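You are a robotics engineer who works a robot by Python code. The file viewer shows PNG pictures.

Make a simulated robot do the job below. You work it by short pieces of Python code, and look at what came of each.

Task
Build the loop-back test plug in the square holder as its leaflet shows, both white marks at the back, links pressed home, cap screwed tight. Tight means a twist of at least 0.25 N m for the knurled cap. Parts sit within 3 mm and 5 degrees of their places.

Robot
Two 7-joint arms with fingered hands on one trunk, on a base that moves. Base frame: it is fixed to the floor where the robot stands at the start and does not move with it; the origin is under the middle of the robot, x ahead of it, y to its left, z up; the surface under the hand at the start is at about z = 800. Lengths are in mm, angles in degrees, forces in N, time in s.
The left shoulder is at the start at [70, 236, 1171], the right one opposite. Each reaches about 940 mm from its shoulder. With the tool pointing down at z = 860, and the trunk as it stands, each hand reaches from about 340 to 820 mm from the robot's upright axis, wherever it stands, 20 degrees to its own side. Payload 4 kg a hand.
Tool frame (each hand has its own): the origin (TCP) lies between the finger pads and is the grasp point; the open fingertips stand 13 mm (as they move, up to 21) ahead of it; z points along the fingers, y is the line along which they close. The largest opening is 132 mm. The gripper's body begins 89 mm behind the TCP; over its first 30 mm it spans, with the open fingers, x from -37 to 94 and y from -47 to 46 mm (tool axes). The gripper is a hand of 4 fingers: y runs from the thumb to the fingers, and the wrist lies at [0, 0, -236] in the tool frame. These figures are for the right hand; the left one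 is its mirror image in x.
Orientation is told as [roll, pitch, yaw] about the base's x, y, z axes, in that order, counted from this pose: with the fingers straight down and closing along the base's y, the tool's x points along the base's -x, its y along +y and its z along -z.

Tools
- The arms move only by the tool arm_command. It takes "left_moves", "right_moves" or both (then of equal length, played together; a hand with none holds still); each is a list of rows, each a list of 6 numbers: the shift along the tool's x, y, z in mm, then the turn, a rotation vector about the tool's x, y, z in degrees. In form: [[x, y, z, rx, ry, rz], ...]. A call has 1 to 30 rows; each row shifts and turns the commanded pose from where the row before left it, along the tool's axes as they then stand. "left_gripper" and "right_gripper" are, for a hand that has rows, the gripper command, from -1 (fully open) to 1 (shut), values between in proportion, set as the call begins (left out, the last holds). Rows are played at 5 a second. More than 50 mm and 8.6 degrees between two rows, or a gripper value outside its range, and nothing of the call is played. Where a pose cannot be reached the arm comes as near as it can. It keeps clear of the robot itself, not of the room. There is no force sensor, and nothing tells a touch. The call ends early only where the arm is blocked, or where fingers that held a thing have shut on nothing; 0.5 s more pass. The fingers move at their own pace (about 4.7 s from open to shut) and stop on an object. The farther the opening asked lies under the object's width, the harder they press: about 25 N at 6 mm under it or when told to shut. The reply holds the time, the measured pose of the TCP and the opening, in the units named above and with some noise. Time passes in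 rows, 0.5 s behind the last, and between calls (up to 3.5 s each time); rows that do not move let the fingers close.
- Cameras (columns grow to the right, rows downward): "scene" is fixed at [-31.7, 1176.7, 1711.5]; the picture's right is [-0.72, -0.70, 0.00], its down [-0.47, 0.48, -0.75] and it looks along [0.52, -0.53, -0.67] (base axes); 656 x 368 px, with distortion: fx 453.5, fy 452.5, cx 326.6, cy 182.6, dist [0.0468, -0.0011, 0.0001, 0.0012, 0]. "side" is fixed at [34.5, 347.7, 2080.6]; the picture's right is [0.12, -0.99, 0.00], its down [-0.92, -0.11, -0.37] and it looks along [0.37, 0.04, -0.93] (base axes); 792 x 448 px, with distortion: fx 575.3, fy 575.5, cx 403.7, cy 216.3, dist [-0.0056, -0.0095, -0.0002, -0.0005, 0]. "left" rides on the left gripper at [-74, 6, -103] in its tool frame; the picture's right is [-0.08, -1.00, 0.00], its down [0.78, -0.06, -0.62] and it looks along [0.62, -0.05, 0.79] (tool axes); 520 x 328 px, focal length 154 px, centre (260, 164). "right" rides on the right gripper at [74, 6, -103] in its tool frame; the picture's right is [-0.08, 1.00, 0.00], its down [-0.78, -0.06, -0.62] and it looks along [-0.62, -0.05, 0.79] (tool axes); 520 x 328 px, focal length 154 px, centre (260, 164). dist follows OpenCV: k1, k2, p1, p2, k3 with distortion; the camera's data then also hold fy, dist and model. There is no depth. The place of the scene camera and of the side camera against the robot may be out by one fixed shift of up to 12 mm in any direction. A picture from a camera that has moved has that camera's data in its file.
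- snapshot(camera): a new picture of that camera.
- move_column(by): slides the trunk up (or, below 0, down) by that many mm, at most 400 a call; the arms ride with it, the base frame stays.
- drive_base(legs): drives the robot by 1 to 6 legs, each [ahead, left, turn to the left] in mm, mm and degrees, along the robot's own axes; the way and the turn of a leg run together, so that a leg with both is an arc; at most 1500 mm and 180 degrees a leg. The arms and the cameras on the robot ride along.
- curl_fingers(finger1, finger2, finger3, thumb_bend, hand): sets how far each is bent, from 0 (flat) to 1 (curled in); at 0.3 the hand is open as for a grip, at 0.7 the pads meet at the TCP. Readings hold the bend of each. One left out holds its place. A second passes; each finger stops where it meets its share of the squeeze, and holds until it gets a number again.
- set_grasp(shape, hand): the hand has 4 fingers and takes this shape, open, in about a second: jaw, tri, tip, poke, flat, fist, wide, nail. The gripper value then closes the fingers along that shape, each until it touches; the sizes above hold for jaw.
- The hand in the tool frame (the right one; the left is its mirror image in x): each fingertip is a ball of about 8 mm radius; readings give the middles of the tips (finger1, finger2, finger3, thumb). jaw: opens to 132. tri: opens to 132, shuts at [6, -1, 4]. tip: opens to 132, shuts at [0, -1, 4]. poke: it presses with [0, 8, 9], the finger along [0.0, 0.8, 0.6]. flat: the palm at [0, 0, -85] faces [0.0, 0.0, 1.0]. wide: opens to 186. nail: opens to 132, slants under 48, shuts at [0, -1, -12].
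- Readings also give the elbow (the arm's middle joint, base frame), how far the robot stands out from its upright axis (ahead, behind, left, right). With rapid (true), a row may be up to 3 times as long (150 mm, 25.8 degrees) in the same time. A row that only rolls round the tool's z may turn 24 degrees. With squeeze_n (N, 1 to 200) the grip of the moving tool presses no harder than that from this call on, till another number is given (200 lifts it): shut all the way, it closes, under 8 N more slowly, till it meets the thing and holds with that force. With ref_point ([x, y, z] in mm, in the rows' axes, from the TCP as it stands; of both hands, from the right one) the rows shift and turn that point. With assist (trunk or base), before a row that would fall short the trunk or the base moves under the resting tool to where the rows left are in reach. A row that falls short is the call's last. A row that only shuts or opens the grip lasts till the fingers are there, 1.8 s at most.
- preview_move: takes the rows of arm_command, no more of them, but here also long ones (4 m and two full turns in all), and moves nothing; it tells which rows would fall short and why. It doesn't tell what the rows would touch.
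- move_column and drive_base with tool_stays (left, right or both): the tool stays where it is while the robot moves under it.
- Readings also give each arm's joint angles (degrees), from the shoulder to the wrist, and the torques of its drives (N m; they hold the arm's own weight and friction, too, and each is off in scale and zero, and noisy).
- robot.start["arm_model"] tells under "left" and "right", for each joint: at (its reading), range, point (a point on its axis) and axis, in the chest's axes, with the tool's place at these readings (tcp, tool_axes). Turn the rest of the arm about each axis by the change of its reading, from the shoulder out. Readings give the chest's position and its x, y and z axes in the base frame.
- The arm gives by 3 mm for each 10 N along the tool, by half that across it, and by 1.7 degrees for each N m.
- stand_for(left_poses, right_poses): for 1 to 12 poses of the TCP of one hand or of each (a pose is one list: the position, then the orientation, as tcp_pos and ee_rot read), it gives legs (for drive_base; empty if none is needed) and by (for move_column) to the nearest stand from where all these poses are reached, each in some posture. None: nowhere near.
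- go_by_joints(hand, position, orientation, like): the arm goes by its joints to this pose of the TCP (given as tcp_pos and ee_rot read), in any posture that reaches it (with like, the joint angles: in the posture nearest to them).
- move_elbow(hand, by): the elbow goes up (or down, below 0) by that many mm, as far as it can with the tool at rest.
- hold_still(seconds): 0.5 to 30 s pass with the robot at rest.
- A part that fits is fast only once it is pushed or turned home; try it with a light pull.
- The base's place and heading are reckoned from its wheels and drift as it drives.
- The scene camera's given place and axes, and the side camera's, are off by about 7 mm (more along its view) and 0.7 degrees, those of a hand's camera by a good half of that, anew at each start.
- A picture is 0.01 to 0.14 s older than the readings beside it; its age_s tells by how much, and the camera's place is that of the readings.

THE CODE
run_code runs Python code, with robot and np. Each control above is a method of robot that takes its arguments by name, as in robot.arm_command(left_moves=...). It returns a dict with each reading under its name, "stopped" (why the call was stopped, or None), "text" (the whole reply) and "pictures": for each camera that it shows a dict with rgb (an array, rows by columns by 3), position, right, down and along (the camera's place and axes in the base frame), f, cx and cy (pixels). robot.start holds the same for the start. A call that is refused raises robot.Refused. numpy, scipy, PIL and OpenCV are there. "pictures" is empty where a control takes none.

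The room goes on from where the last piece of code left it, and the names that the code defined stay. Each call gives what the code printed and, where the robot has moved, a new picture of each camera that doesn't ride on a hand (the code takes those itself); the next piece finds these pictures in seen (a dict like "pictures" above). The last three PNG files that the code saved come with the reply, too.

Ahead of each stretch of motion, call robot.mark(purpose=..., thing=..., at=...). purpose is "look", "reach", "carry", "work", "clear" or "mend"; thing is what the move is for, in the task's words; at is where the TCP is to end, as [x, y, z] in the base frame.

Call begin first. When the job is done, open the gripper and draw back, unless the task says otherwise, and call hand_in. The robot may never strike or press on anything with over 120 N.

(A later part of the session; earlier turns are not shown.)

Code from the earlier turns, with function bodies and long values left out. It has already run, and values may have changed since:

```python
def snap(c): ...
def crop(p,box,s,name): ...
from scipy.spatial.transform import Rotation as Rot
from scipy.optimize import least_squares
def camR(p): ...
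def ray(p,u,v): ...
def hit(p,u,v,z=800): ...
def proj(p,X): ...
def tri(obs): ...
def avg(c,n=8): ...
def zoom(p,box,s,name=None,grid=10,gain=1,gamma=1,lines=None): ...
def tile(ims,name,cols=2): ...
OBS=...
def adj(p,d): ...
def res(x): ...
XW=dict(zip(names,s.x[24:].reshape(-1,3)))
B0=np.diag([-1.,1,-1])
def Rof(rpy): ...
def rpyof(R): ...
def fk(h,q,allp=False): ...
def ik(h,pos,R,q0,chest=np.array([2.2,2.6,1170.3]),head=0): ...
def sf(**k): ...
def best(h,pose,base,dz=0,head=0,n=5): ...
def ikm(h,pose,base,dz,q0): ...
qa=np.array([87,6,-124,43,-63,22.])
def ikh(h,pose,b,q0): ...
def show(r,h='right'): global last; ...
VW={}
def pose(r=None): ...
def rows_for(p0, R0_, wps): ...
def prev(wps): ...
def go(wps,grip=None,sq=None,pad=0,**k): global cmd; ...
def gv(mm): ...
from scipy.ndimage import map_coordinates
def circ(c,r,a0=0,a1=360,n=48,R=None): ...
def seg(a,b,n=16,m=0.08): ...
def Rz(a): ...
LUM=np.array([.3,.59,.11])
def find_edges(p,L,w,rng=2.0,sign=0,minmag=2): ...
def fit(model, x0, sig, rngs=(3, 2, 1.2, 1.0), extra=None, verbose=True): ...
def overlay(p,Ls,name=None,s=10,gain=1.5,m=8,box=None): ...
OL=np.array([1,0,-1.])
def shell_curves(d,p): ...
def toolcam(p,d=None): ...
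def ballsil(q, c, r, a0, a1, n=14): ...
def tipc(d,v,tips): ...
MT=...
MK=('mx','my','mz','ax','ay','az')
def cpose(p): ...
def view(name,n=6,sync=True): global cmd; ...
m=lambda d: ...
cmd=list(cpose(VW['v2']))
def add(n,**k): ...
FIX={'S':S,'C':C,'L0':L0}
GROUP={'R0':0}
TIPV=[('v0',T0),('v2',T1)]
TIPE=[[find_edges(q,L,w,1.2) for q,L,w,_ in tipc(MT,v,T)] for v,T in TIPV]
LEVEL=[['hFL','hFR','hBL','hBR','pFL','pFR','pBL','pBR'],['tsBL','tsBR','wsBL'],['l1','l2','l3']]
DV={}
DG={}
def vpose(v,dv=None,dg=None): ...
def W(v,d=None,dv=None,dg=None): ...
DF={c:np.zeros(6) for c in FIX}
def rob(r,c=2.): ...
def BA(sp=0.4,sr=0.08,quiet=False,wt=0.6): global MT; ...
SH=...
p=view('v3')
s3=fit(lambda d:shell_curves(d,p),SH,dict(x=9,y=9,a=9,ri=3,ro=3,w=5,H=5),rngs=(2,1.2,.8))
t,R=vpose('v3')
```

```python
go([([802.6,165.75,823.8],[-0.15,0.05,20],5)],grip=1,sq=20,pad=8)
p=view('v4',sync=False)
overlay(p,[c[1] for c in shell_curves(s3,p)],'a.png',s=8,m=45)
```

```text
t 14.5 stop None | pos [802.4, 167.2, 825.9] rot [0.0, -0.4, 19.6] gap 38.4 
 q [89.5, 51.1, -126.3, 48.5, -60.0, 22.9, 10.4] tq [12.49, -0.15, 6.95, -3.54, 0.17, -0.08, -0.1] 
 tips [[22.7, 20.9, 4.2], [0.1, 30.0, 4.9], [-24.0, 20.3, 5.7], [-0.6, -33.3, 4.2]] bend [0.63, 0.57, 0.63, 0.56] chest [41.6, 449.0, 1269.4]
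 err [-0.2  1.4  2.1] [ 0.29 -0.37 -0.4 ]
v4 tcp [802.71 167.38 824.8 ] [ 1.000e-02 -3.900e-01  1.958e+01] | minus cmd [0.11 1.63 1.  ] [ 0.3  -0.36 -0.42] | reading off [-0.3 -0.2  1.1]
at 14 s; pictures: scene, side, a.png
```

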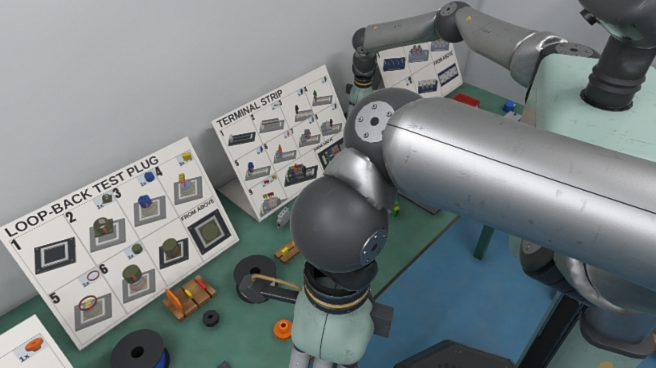

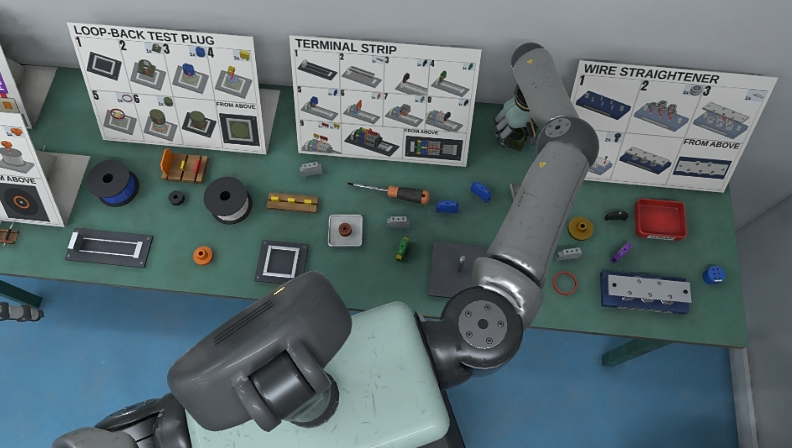

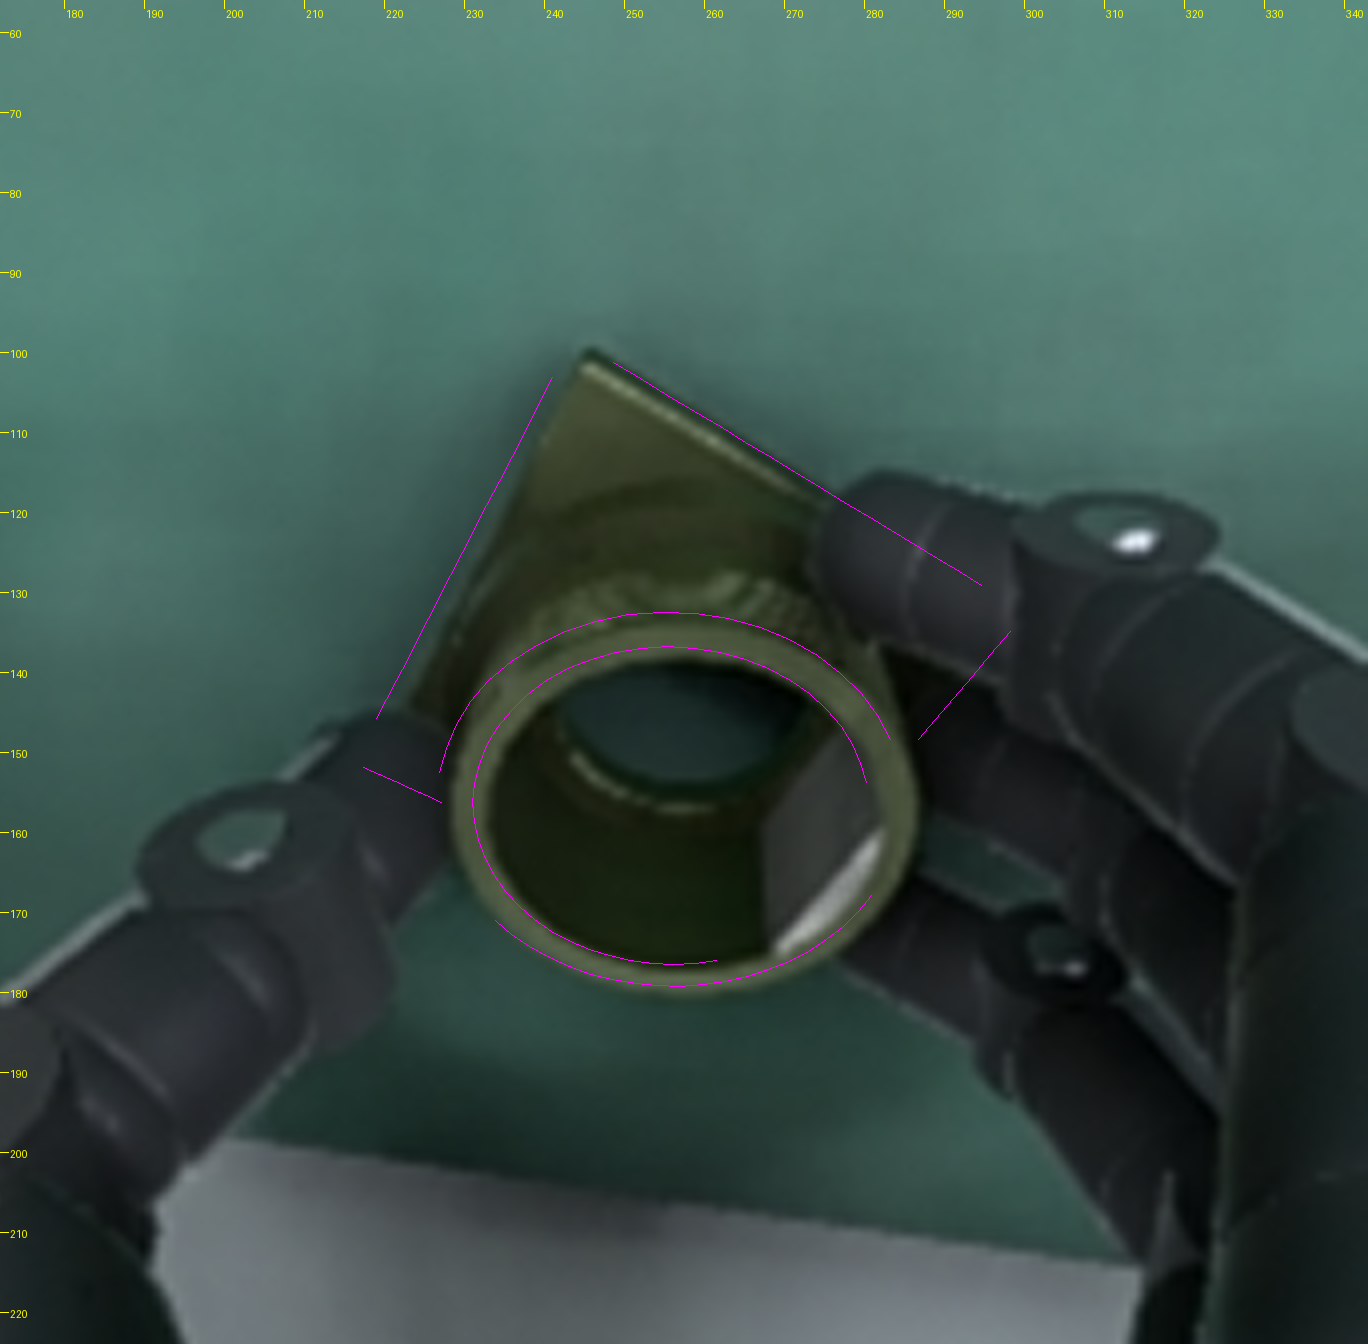

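```python
wp=[([795,167,865],[0,0,20],20),([660,230,935],[0,0,15],40),([407,685,925],[0,0,-52.5],42)]
prev(wp); prev(wp+[([407,685,830],[0,0,-52.5],42)])
b=(39.5,447.9,26,100)
print(ikh('right',[407,685,925,0,0,-52.5],b,qa),ikh('right',[407,685,832,0,0,-52.5],b,qa))
```

```text
21 rows: every row is in reach
right fingertips at the last pose, as now bent (base frame): [[411.0, 717.0, 921.0], [432.0, 705.0, 921.0], [438.0, 681.0, 921.0], [382.0, 667.0, 922.0]]
24 rows: every row is in reach
right fingertips at the last pose, as now bent (base frame): [[411.0, 718.0, 826.0], [433.0, 705.0, 826.0], [439.0, 681.0, 826.0], [383.0, 667.0, 827.0]]
(0.0, [109.0, -1.0, -118.0, 101.0, -59.0, 14.0, -180.0]) (0.0, [94.0, -2.0, -119.0, 94.0, -61.0, 3.0, 174.0])
at 14 s; pictures: scene, side
```

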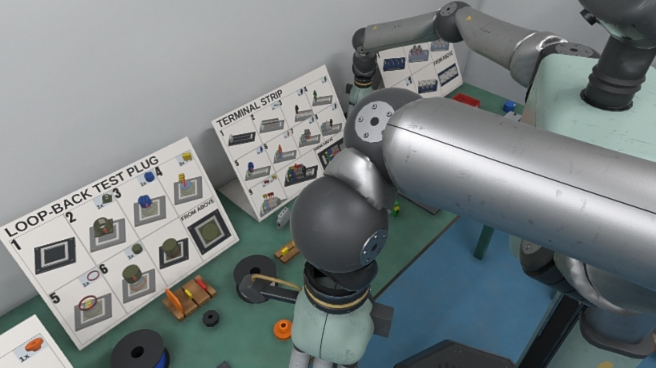

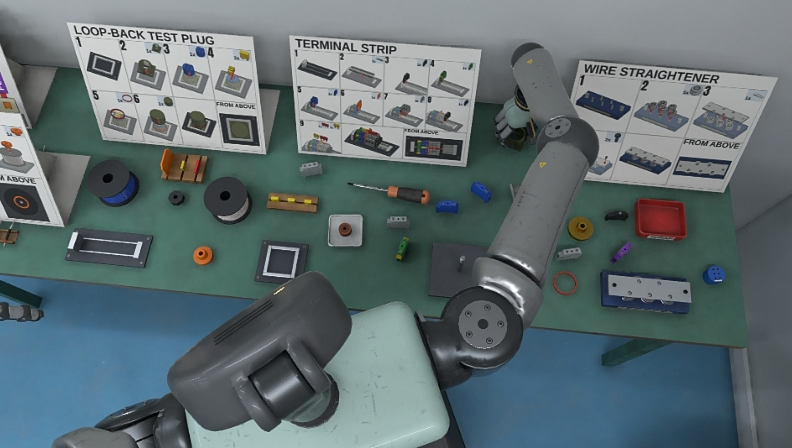

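```python
robot.mark(purpose='carry',thing='plug shell',at=[407,685,831])
go([([795,167,865],[0,0,20],15),([660,230,935],[0,0,15],40),([415,672,920],[0,0,-50],42),([407,685,905],[0,0,-52.5],12)],pad=1)
p=view('h1',sync=False)
zoom(p,(0,0,520,328),3,'a.png',grid=20,gain=1.2)
zoom(p,(190,60,330,190),9,'b.png',grid=5,gain=1.2)
```

```text
t 20.5 stop None | pos [408.8, 686.4, 906.8] rot [0.3, 0.2, -52.7] gap 33.6 
 q [92.5, 3.5, -102.7, 97.5, -76.9, 0.4, 172.5] tq [12.63, 0.74, 12.44, 0.51, 0.03, -0.12, -0.04] 
 tips [[23.3, 15.2, 5.3], [-0.5, 27.7, 4.3], [-22.8, 16.7, 5.2], [-0.5, -28.9, 2.9]] bend [0.65, 0.58, 0.65, 0.57] chest [39.8, 451.9, 1275.8]
 err [1.8 1.4 1.8] [ 0.34 -0.12 -0.2 ]
h1 tcp [407.88 686.54 905.52] [  0.32   0.19 -52.7 ] | minus cmd [0.88 1.54 0.52] [ 0.35 -0.14 -0.2 ] | reading off [ 0.9 -0.1  1.3]
at 21 s; pictures: scene, side, a.png, b.png
```

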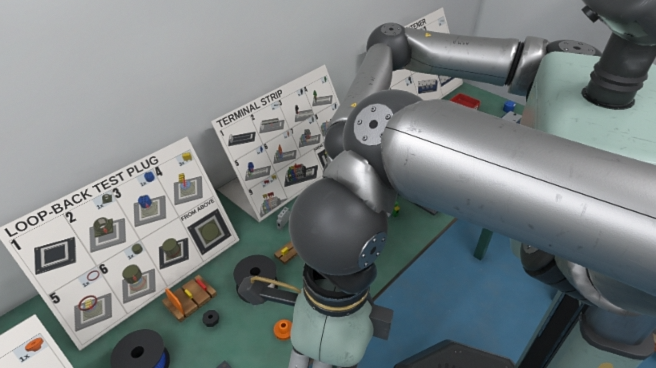

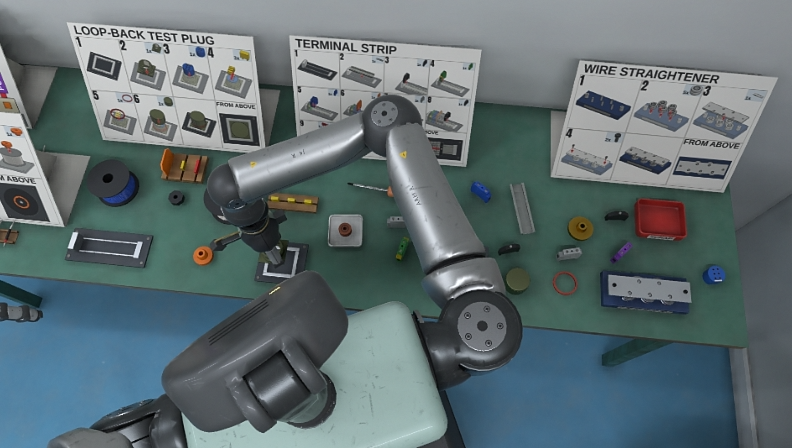

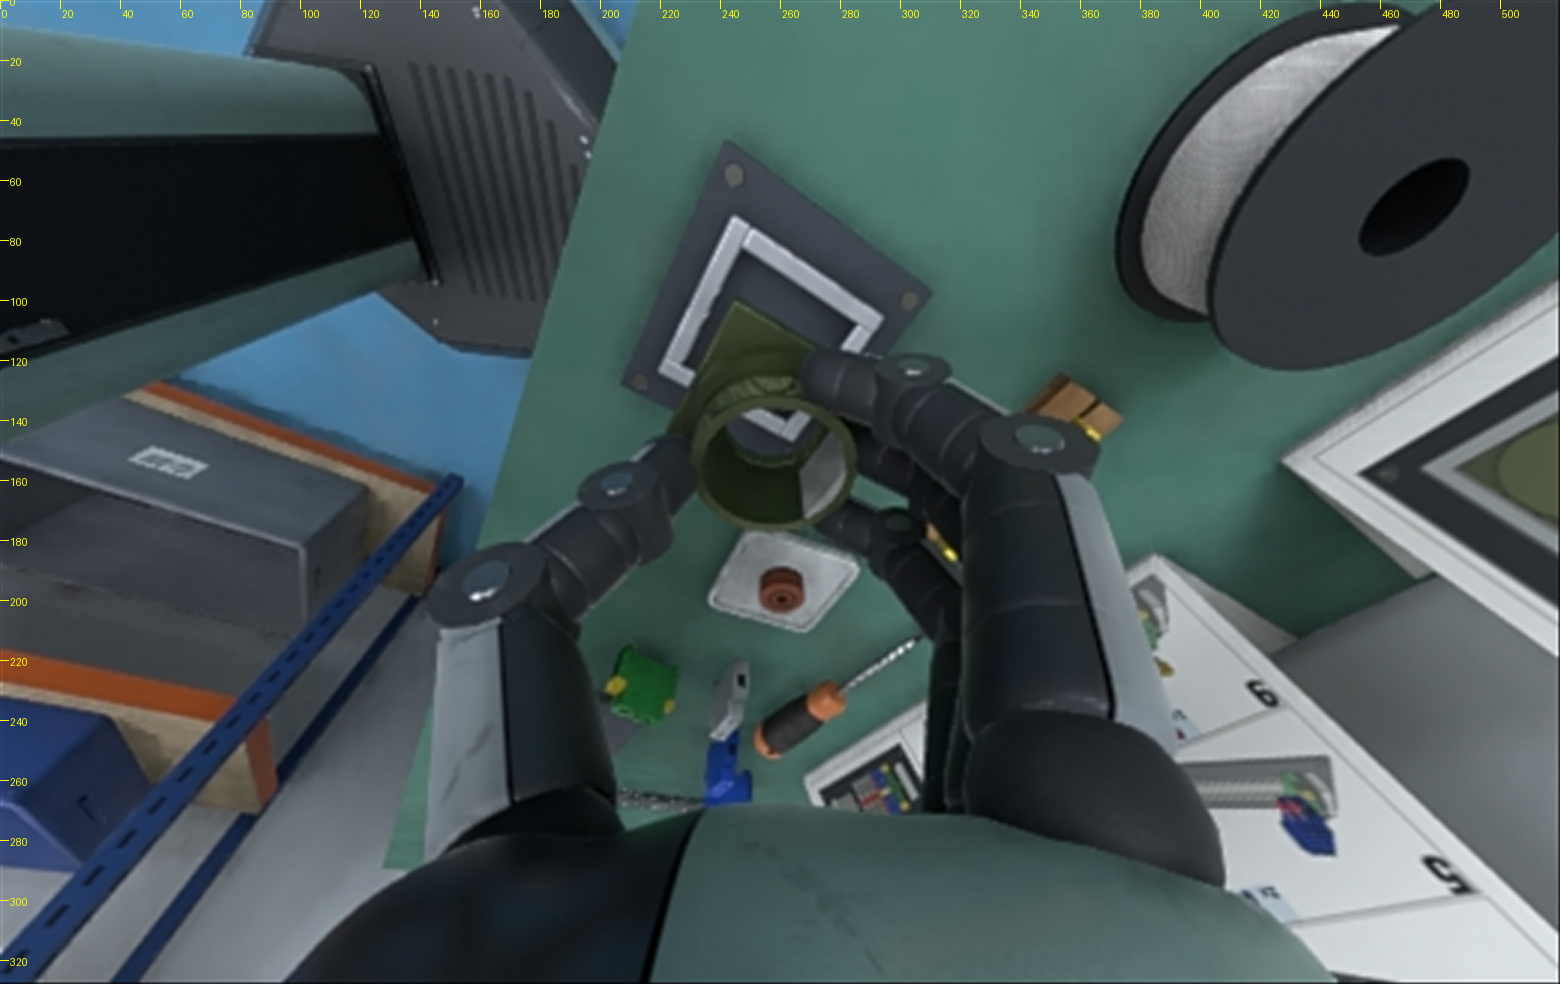

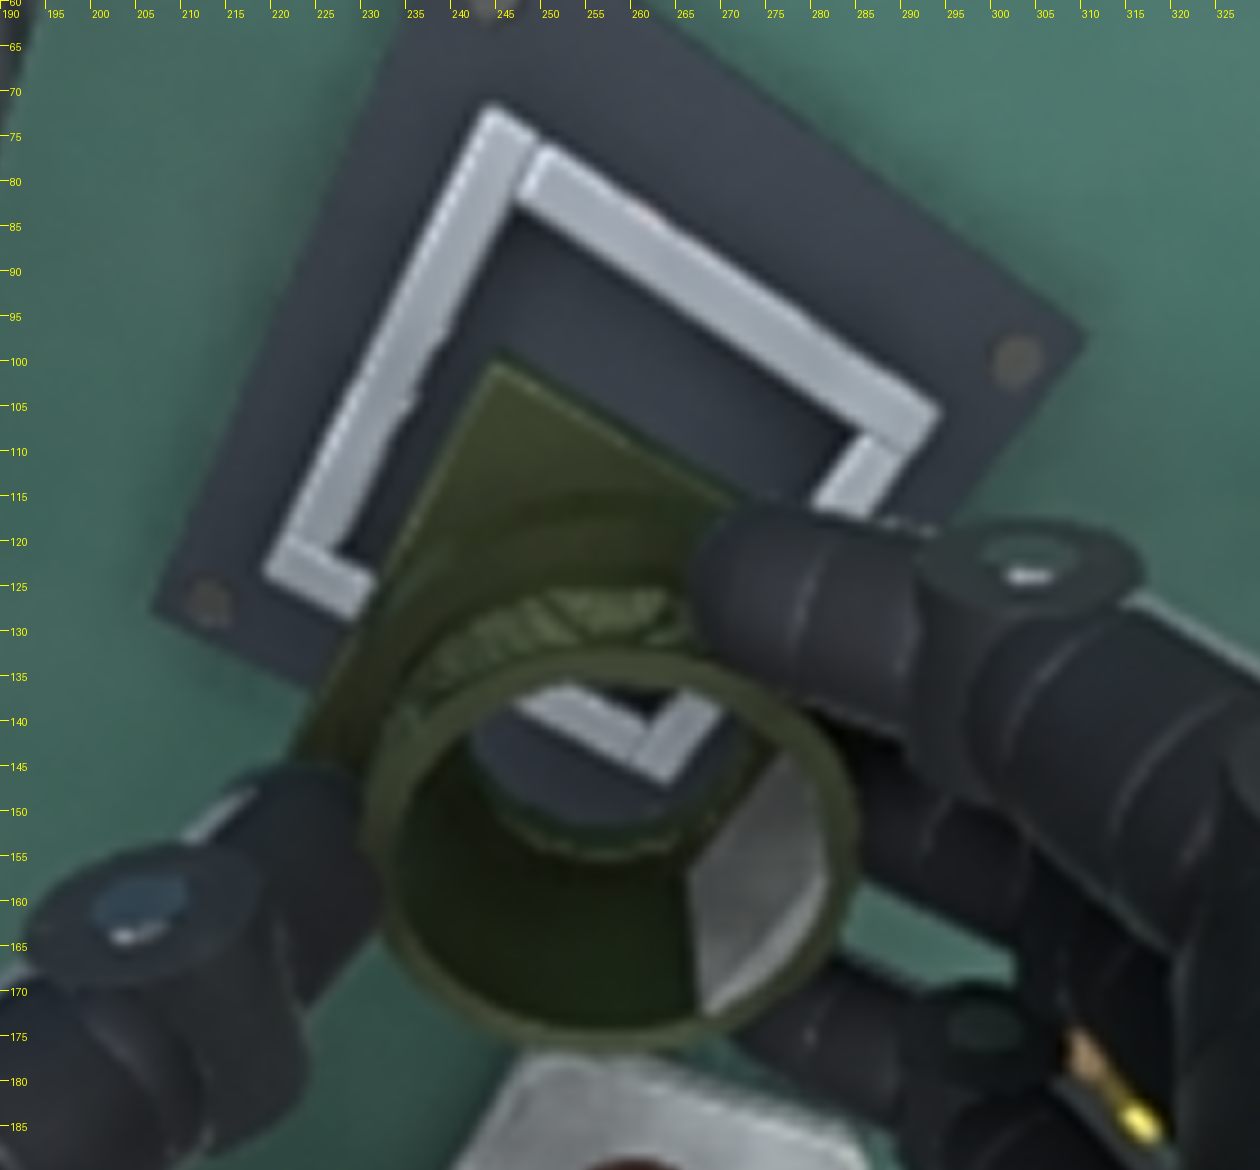

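```python
def TC(v): return toolcam(VW[v],MT)
def objR(d): return Rot.from_rotvec(np.radians([d.get('tx',0),d.get('ty',0),0])).as_matrix()@Rz(d['a'])
# 'upright tool' frame: tool frame turned by B0 (x away from camera, y the same, z up)
def UC(v):
    q=TC(v)
    for k in('position','right','down','along'): q[k]=B0@q[k]
    return q
def shell_held(d,p):
    c=np.array([d['x'],d['y'],d['z']]);R=objR(d);h=d['w']/2;H=d['H']
    K=lambda x,y,z:c+R@[x,y,z]
    return [(p,circ(c,d['ri'],45,300,40,R),LUM,0),(p,circ(c,d['ro'],-90,-30,10,R),LUM,0),(p,circ(c,d['ro'],110,190,14,R),LUM,0),
      (p,seg(K(-h,h,-H),K(0,h,-H),10),OL,0),(p,seg(K(-h,h,-H),K(-h,-h+8,-H)),OL,0),
      (p,circ(K(0,0,-H),d['rb'],-130,0,16,R),OL,0),(p,circ(K(0,0,-d['hl']),d['rb'],-100,-30,8,R),LUM,0)][:6]
sv=fit(lambda d:shell_held(d,UC('v3')),dict(x=-1.65,y=.5,z=6,a=54,tx=0,ty=0,ri=19.68,ro=23.11,w=55.74,H=28.06,rb=16,hl=24),dict(x=3,y=3,z=3,a=3,rb=3,H=1),rngs=(2,1.2,.8))
for v in('v4','h1'):
    sh=fit(lambda d:shell_held(d,UC(v)),dict(sv,x=0,y=-.5,z=5 if v=='v4' else 0),dict(x=3,y=3,z=9,a=3,tx=5,ty=5),rngs=(3,2,1.2,.8))
tile([overlay(UC('h1'),[c[1] for c in shell_held(sh,UC('h1'))]+[ballsil(UC('h1'),B0@t,r,0,360,30) for t,r in zip(VW['h1']['tips'],(8,8,8,9.7))],s=10,gain=2)],'a.png',1)
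```

```text
x=-1.54±0.11 y=0.50±0.05 z=5.71±0.18 a=53.64±0.22 H=28.03±0.35 rb=15.32±0.23
  curves: [(40, 0.09), (10, 0.11), (14, 0.2), (10, 0.1), (16, 0.11), (16, 0.15)]
x=0.33±0.10 y=-0.30±0.06 z=4.76±0.16 a=54.59±0.24 tx=0.07±0.19 ty=0.56±0.13
  curves: [(40, 0.1), (10, 0.11), (13, 0.19), (10, 0.1), (16, 0.14), (15, 0.33)]
x=1.00±0.12 y=-0.08±0.07 z=0.46±0.21 a=54.38±0.28 tx=-1.78±0.22 ty=1.00±0.18
  curves: [(35, 0.16), (7, 0.3), (10, 0.14), (10, 0.15), (16, 0.12), (13, 0.51)]
at 21 s; pictures: a.png
```

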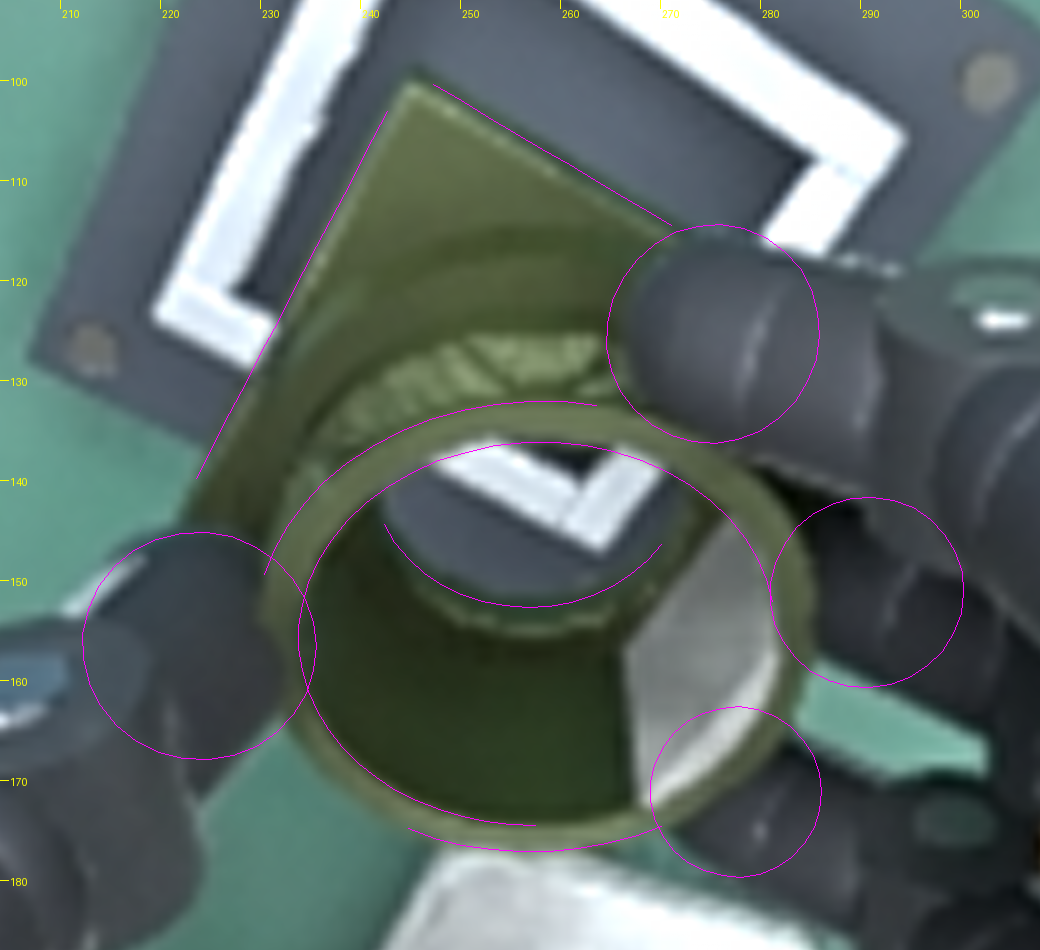

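```python
def blob(p,u,v,r=3,w=LUM,sign=1,it=4):
    img=p['f32']@np.array(w,float)*sign
    for i in range(it):
        g=np.arange(-r-1,r+1.01,.25); U,V_=np.meshgrid(g,g); I=map_coordinates(img,[v+V_,u+U],order=3,mode='nearest'); rr=np.hypot(U,V_)
        bg=np.median(I[(rr>r)&(rr<r+1)]); pk=I[rr<r*.6].max(); Wt=np.clip((I-bg)/(pk-bg+1e-6)-.35,0,.35)*(rr<=r)
        if Wt.sum()==0: break
        u+=(Wt*U).sum()/Wt.sum(); v+=(Wt*V_).sum()/Wt.sum()
    return (round(float(u),2),round(float(v),2))
p=W('h1')
for n,uv in dict(hFL=(244.5,58),hBL=(303,100),hFR=(213.2,127.2)).items():
    add(n,h1=blob(p,*uv,r=5,w=[1,0.3,-.5])); print(n,OBS[n]['h1'],proj(p,XW[n]).round(1))
for n in('br','sd'):
    add(n,h1=blob(p,*proj(p,XW[n])[0],r=2,sign=-1)); print(n,OBS[n]['h1'],proj(p,XW[n]).round(1))
add('tsBL',h1=(385.2,184.2));add('tsBR',h1=(267.6,258.5))
BA(sp=.5,sr=.12)
for n in ['hFL','hFR','hBL','hBR']: print(n,XW[n].round(1))
def holder_curves(d,p,parts):
    c=np.array([d['hx'],d['hy'],d['hz']]);R=Rz(d['ha']);o=[]
    for side,(t0,t1) in parts:   # side: outward normal angle 0 back, 90 left, 180 front, 270 right
        Rs=R@Rz(side); cam=Rs.T@(p['position']-c)
        for e,out in((d['wo']/2,1),(d['wi']/2,-1)):
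            z=0 if (cam[0]-e)*out>0 else d['hh']
            if d.get('top',0): z=d['hh']
            o.append((p,seg(c+Rs@[e,t0,z],c+Rs@[e,t1,z],max(4,int(abs(t1-t0)/3)),0),LUM,0))
    return o
hp={'h1':[(90,(-26,26)),(180,(-26,26)),(0,(15,26)),(0,(-26,-20)),(270,(-26,-20)),(270,(14,26))],'v0':[(90,(-24,24)),(0,(-24,24)),(270,(-10,24))]}
hc=np.mean([XW[n] for n in ['hFL','hFR','hBL','hBR']],0)
for top in(0,1):
  HO=fit(lambda d:sum([holder_curves(d,W(v),hp[v]) for v in hp],[]),dict(hx=hc[0],hy=hc[1],hz=hc[2]-.5,ha=1.5,wo=70,wi=57,hh=4,top=top),dict(hx=1,hy=1,ha=2,wo=3,wi=3,hh=3))
overlay(W('h1'),[c[1] for c in holder_curves(HO,W('h1'),hp['h1'])],'a.png',s=12,gain=1.3,m=16)
```

```text
hFL (244.5, 58.2) [[245.   57.7]]
hBL (303.0, 100.07) [[304.4 100.2]]
hFR (212.52, 128.07) [[213.2 127.3]]
br (260.47, 199.71) [[261.2 200.4]]
sd (257.62, 248.97) [[257.4 251.2]]
cost 67.3 dof 230 mx=0.46±0.25 my=1.09±0.30 mz=-0.33±0.45 ax=-0.16±0.08 ay=-0.62±0.10 az=0.05±0.08 r=8.01±0.21 rt=9.64±0.26 {0: array([6.86, 5.37, 0.66])}
  v0 [-0.15 -0.47  0.1  -0.09  0.    0.09]
  v1b [-0.31  0.1  -0.46 -0.06  0.02  0.06]
  v2 [ 0.23 -0.21  0.03  0.01 -0.   -0.05]
  R0 [ 0.    0.   -0.47 -0.06  0.09  0.01]
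  h1 [ 0.22  0.58  0.78 -0.15 -0.28 -0.  ]
   big C hFR [ 0.3 -0.9]
   big v0 stop [-0.2  0.8]
hFL [364.2 729.9 810.5]
hFR [366.4 635.9 810.6]
hBL [447.4 731.8 810.5]
hBR [450.1 638.5 810.5]
hx=407.13±0.05 hy=683.90±0.06 ha=1.27±0.11 wo=72.70±0.11 wi=57.18±0.10 hh=1.95±0.32
  curves: [(17, 0.1), (17, 0.09), (17, 0.02), (17, 0.2), (4, 0.11), (4, 0.01), (4, 0.06), (4, 0.3), (4, 0.19), (4, 0.0), (4, 0.1), (4, 0.15), (16, 0.2), (16, 0.1), (16, 0.0), (16, 0.1), (10, 0.1), (11, 0.11)]
hx=407.10±0.05 hy=683.98±0.07 ha=1.30±0.11 wo=72.91±0.10 wi=56.83±0.11 hh=1.46±0.26
  curves: [(17, 0.08), (17, 0.1), (17, 0.01), (17, 0.18), (4, 0.15), (4, 0.2), (4, 0.15), (4, 0.25), (4, 0.02), (4, 0.32), (4, 0.19), (4, 0.21), (16, 0.11), (16, 0.1), (16, 0.0), (16, 0.1), (10, 0.09), (11, 0.11)]
at 21 s; pictures: a.png
```

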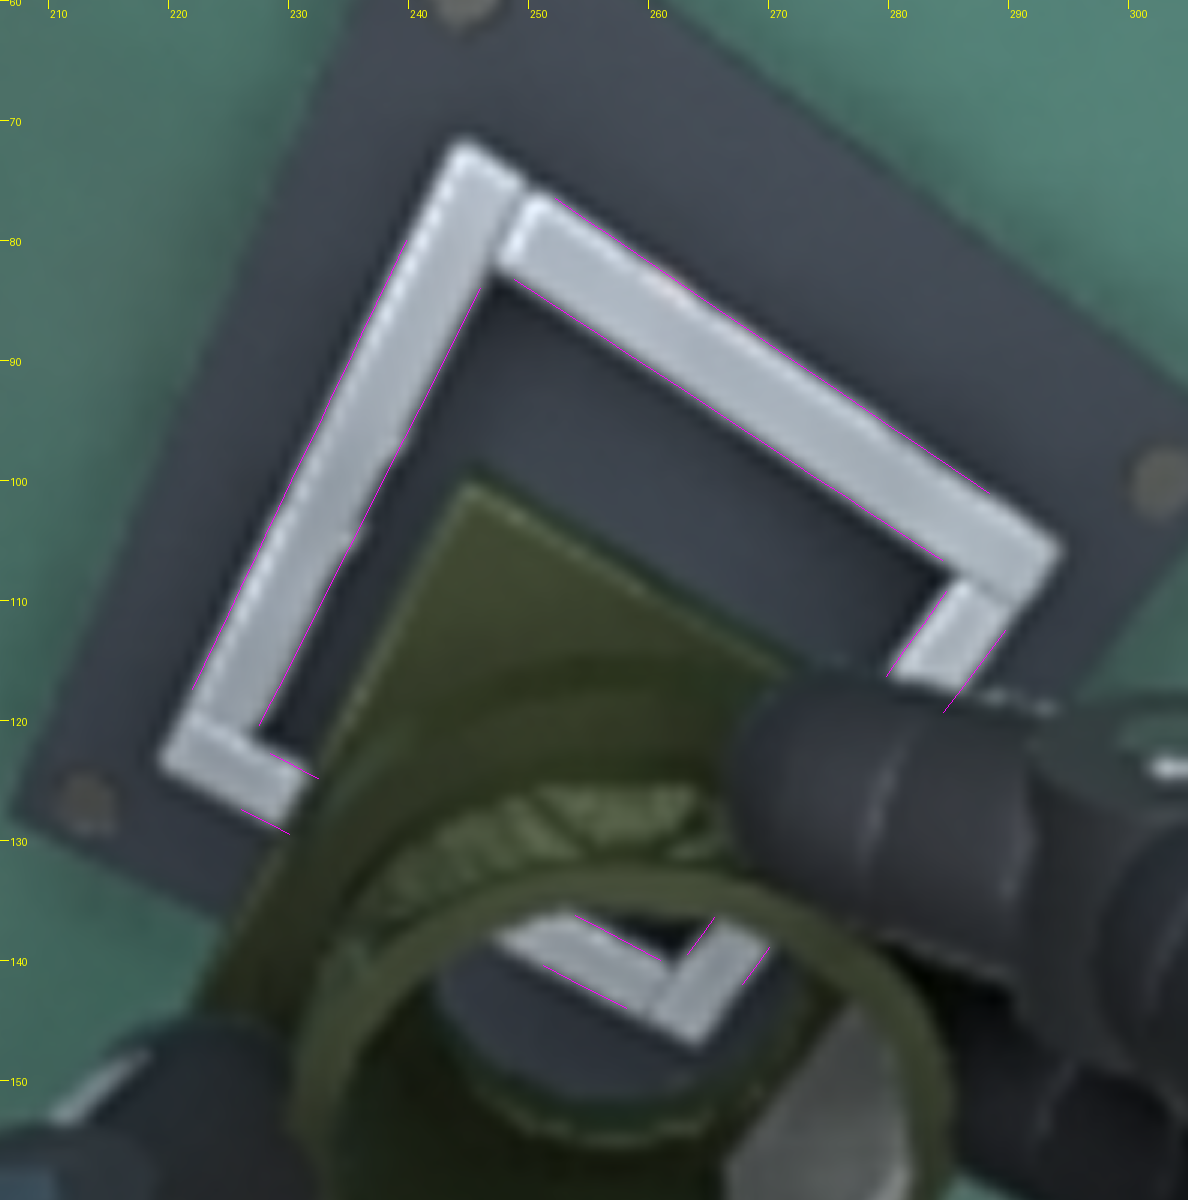

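```python
sv=fit(lambda d:shell_held(d,UC('v3')),sv,dict(x=3,y=3,z=3,a=3,rb=3,H=1),rngs=(2,1.2,.8))
sh=fit(lambda d:shell_held(d,UC('h1'))[:5],dict(sh,H=sv['H'],rb=sv['rb']),dict(x=3,y=3,z=9,a=3,tx=5,ty=5),rngs=(1.5,1.2,.8))
def toolfor(c,Ro,ct,Rt):
    Ru=Rt@Ro.T; return np.array(ct)-Ru@c,Ru@B0
def cen(d): return np.array([d['x'],d['y'],d['z']])
fb=cen(sh)+objR(sh)@[0,0,-sh['H']]; print('flange in hand',fb)
tp,tR=toolfor(fb,objR(dict(sh,tx=sh['tx']*.8,ty=sh['ty']*.8)),[407.1,684,819],Rz(1.4)); print(tp,rpyof(tR))
t,R=vpose('h1'); print(t,rpyof(R),cmd[0],rpyof(cmd[1]))
cmd=[t,R]
go([(tp,tR,14)],sq=14)
p=view('h2',sync=False)
zoom(p,(190,65,330,195),9,'b.png',grid=5,gain=1.4)
```

```text
x=-1.70±0.11 y=0.51±0.05 z=5.89±0.18 a=53.57±0.22 H=27.67±0.35 rb=15.18±0.23
  curves: [(40, 0.1), (10, 0.2), (14, 0.2), (10, 0.1), (16, 0.14), (16, 0.18)]
x=0.69±0.12 y=0.02±0.07 z=0.87±0.22 a=54.25±0.28 tx=-1.97±0.25 ty=0.34±0.20
  curves: [(38, 0.13), (8, 0.35), (12, 0.3), (10, 0.17), (16, 0.13)]
flange in hand [  0.52781241  -0.93064144 -26.77634441]
[406.85906891 684.6370086  845.78905507] [  1.57874899  -0.26827928 -52.85699443]
[408.10095589 687.1220979  906.29972521] [  0.45814065  -0.0974212  -52.7081631 ] [407. 685. 905.] [  0.    0.  -52.5]
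t 21.9 stop None | pos [406.3, 684.4, 845.1] rot [1.2, 0.1, -52.6] gap 34.1 
 q [86.5, 2.7, -107.0, 94.6, -72.7, -6.1, 170.2] tq [12.82, 0.6, 12.04, 0.83, 0.19, -0.06, 0.13] 
 tips [[23.3, 15.2, 5.3], [-0.5, 27.7, 4.3], [-22.8, 16.7, 5.2], [0.1, -30.5, 3.2]] bend [0.65, 0.58, 0.65, 0.57] chest [39.8, 452.0, 1275.9]
 err [-0.6 -0.2 -0.7] [0.06 0.52 0.26]
h2 tcp [406.75 682.98 845.13] [  1.1    0.21 -52.63] | minus cmd [-0.11 -1.66 -0.66] [0.09 0.67 0.23] | reading off [-0.4  1.4 -0. ]
at 22 s; pictures: scene, side, b.png
```

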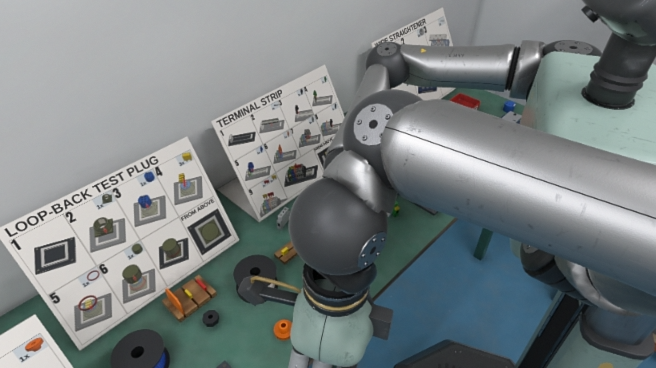

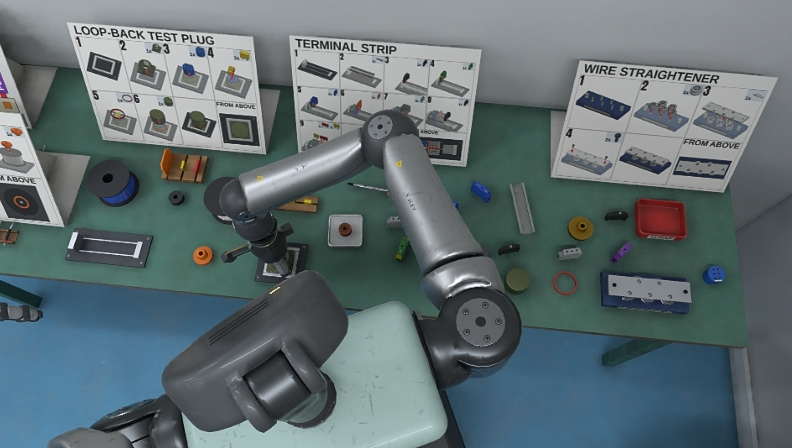

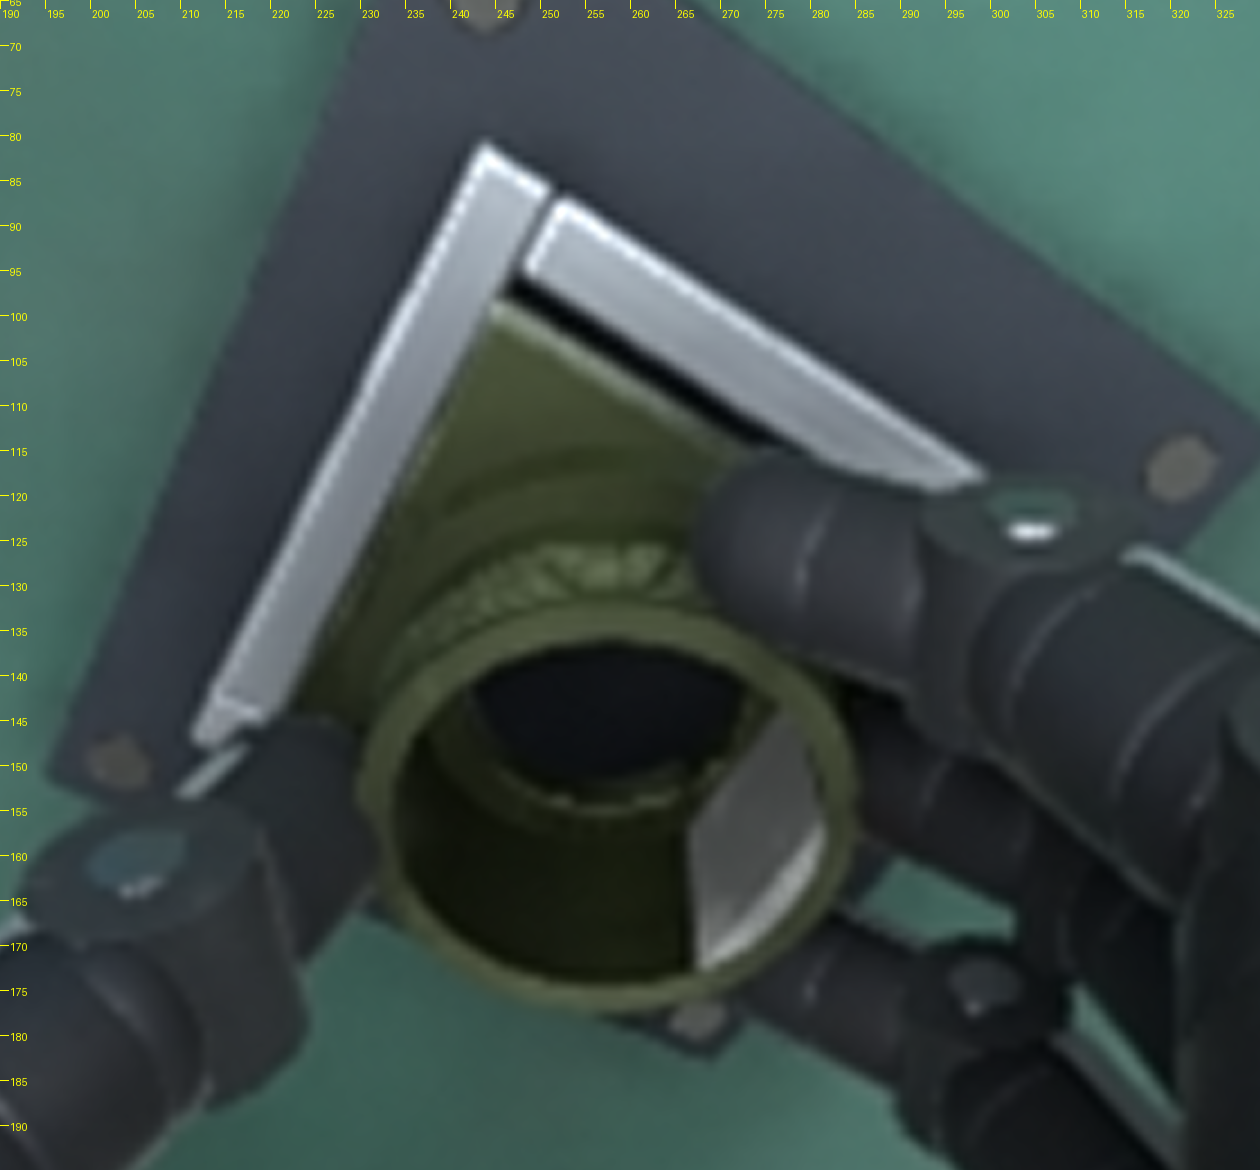

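```python
def screw(v,n,guess=None):
    p=W(v); X=XW[n] if guess is None else hit(p,*guess,XW[n][2])
    d=fit(lambda d:[(p,circ([d['x'],d['y'],X[2]],d['r'],0,345,24),[1,.3,-.6],0)],dict(x=X[0],y=X[1],r=3.5),dict(x=3,y=3,r=.3),rngs=(2,1.2,1),verbose=False)
    uv=proj(p,[d['x'],d['y'],X[2]])[0]; add(n,**{v:tuple(uv)}); print(v,n,uv.round(2),round(d['r'],2),'pred',proj(p,XW[n])[0].round(1))
for n,g in dict(hFL=(244.5,58),hBL=(303,100),hFR=(213.2,127.2)).items(): screw('h1',n,g)
for n,g in dict(hFL=(243.7,63.5),hBL=(321.2,117),hFR=(203.1,149.6),hBR=(267.5,177.9)).items(): screw('h2',n,g)
BA(sp=.5,sr=.15)
for n in ['hFL','hFR','hBL','hBR']: print(n,XW[n].round(1))
hc=np.mean([XW[n] for n in ['hFL','hFR','hBL','hBR']],0);print(hc)
hp['h2']=[(90,(-12,26)),(180,(-26,24))]
def hcv(d):
    o=sum([holder_curves(d,W(v),hp[v]) for v in hp],[]); return o[:-1]
HO=fit(hcv,dict(HO,hx=hc[0],hy=hc[1],hz=hc[2],hh=1.2),dict(hx=1,hy=1,ha=2,wo=3,wi=3,hh=3))
def shell_held2(d,p):
    o=shell_held(d,p); o[3]=(p,o[3][1],LUM,0); o[4]=(p,o[4][1],LUM,0); return o[:5]
for sg in (dict(tx=5,ty=5),{}):
    s2=fit(lambda d:shell_held2(d,UC('h2')),sh,dict(x=3,y=3,z=9,a=3,**sg),rngs=(1.5,1.2,.8))
    t,R=vpose('h2');Ru=R@B0; fb=cen(s2)+objR(s2)@[0,0,-s2['H']]
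    print('flange',t+Ru@fb,Rot.from_matrix(Ru@objR(s2)).as_euler('xyz',degrees=True).round(2),'tool',t,rpyof(R))
overlay(UC('h2'),[c[1] for c in shell_held2(s2,UC('h2'))],'a.png',s=12,gain=1.5)
```

```text
h1 hFL [244.5   58.31] 3.23 pred [244.3  58.2]
h1 hBL [302.96 100.25] 3.39 pred [303.2 100.1]
h1 hFR [213.26 127.27] 3.64 pred [212.6 127.8]
h2 hFL [243.75  62.96] 3.24 pred [242.9  61.5]
h2 hBL [321.12 117.17] 3.37 pred [321.9 117.1]
h2 hFR [203.19 149.97] 3.54 pred [201.9 151.2]
h2 hBR [267.3  177.81] 3.97 pred [267.5 179.3]
cost 69.5 dof 238 mx=0.56±0.25 my=1.08±0.32 mz=-0.34±0.46 ax=-0.14±0.09 ay=-0.66±0.11 az=0.05±0.08 r=8.03±0.21 rt=9.58±0.26 {0: array([7.01, 4.93, 0.68])}
  v0 [-0.17 -0.48 -0.11 -0.11  0.02  0.09]
  v1b [-0.26  0.01 -0.44 -0.08  0.02  0.07]
  v2 [ 0.34 -0.32  0.04 -0.   -0.02 -0.07]
  R0 [ 0.    0.   -0.72 -0.06  0.06  0.01]
  h1 [ 0.35  0.47  0.43 -0.16 -0.32 -0.01]
  h2 [-0.26  0.32  0.78 -0.03 -0.02  0.06]
   big C hFR [ 0.2 -0.7]
   big v0 stop [-0.2  0.8]
hFL [364.6 729.5 809. ]
hFR [366.8 636.3 808.8]
hBL [447.8 731.4 809. ]
hBR [450.1 638.5 808.8]
[407.33828328 683.93823864 808.90831814]
hx=407.34±0.05 hy=683.84±0.07 ha=1.34±0.10 wo=72.59±0.09 wi=56.87±0.10 hh=2.61±0.25
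  curves: [(17, 0.1), (17, 0.1), (17, 0.2), (17, 0.3), (4, 0.15), (3, 0.3), (4, 0.1), (4, 0.3), (4, 0.0), (4, 0.39), (4, 0.24), (4, 0.25), (16, 0.15), (16, 0.09), (16, 0.0), (16, 0.1), (10, 0.1), (11, 0.1), (12, 0.15), (11, 0.09), (16, 0.21)]
x=-0.46±0.10 y=0.02±0.06 z=2.51±0.18 a=54.55±0.25 tx=-1.13±0.21 ty=2.30±0.15
  curves: [(39, 0.1), (10, 0.25), (14, 0.1), (10, 0.09), (16, 0.09)]
flange [405.4562515  684.58500741 820.77532528] [2.   1.46 2.03] tool [406.48707911 683.30121297 845.90846506] [  1.09949722   0.17323316 -52.56197897]
x=-0.97±0.12 y=0.24±0.07 z=2.57±0.19 a=54.29±0.24
  curves: [(30, 0.13), (8, 0.14), (9, 0.39), (10, 0.12), (16, 0.14)]
flange [405.57371863 684.12111221 820.81930291] [-0.1   1.01  1.73] tool [406.48707911 683.30121297 845.90846506] [  1.09949722   0.17323316 -52.56197897]
at 22 s; pictures: a.png
```

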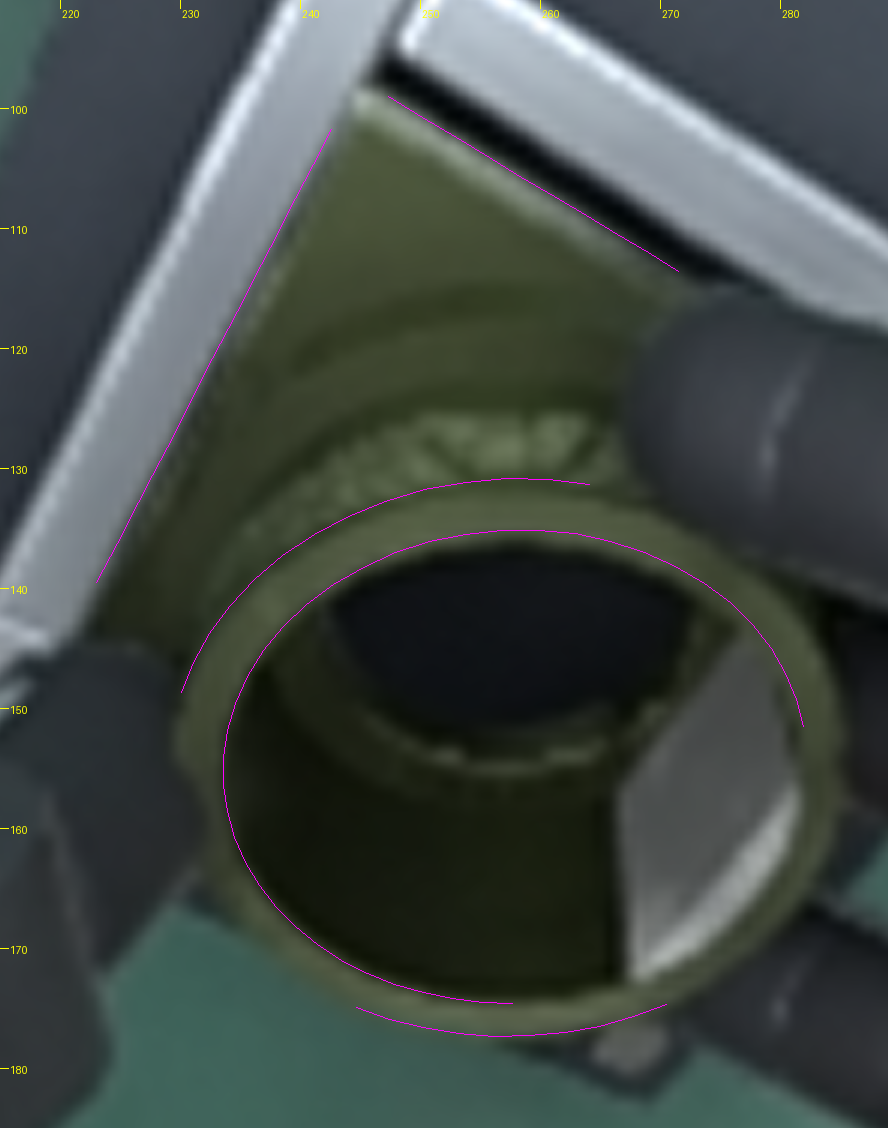

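```python
def sh3(d,p):
    e=dict(d,ri=19.9-d['b'],ro=22.9+d['b']); o=shell_held2(e,p); c=cen(d);R=objR(d)
    return o+[(p,circ(c,e['ro'],5,60,10,R),LUM,0)]
for H in (28,29,30):
    s2=fit(lambda d:sh3(d,UC('h2')),dict(sh,b=.2,H=H,w=55.8,x=.6,ty=1),dict(x=.3,y=3,z=9,a=3,tx=5,ty=5,b=.5),rngs=(1.5,1.2,.8))
    fb=cen(s2)+objR(s2)@[0,0,-s2['H']]
    print('flange',t+Ru@fb,Rot.from_matrix(Ru@objR(s2)).as_euler('xyz',degrees=True).round(2))
sv2=fit(lambda d:sh3(d,UC('v3')),dict(sv,b=.2,w=55.8,H=29),dict(x=3,y=3,z=9,a=3,H=3,b=.5),rngs=(1.5,1.2,.8))
```

```text
x=-0.12±0.09 y=-0.13±0.05 z=1.93±0.17 a=54.37±0.26 tx=-1.11±0.21 ty=2.18±0.15 b=0.14±0.03
  curves: [(40, 0.1), (10, 0.41), (14, 0.09), (10, 0.07), (16, 0.12), (9, 0.32)]
flange [405.58008082 684.19779133 819.85584836] [1.9  1.38 1.85]
x=0.11±0.09 y=-0.17±0.05 z=1.58±0.17 a=54.41±0.25 tx=-1.31±0.20 ty=1.82±0.15 b=0.15±0.03
  curves: [(39, 0.1), (10, 0.38), (14, 0.08), (10, 0.06), (16, 0.1), (9, 0.26)]
flange [405.69738799 683.82021738 818.50167504] [1.5  1.33 1.88]
x=0.36±0.09 y=-0.25±0.05 z=1.22±0.17 a=54.45±0.26 tx=-1.44±0.20 ty=1.47±0.15 b=0.16±0.03
  curves: [(37, 0.1), (10, 0.38), (14, 0.1), (10, 0.05), (16, 0.11), (10, 0.2)]
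flange [405.83201483 683.41902634 817.13360051] [1.14 1.23 1.91]
x=-1.85±0.10 y=0.40±0.04 z=6.10±0.15 a=54.21±0.32 H=25.98±0.41 b=0.25±0.03
  curves: [(40, 0.1), (10, 0.15), (13, 0.18), (10, 0.07), (15, 0.28), (10, 0.02)]
at 22 s; pictures: none, as the robot has not moved
```

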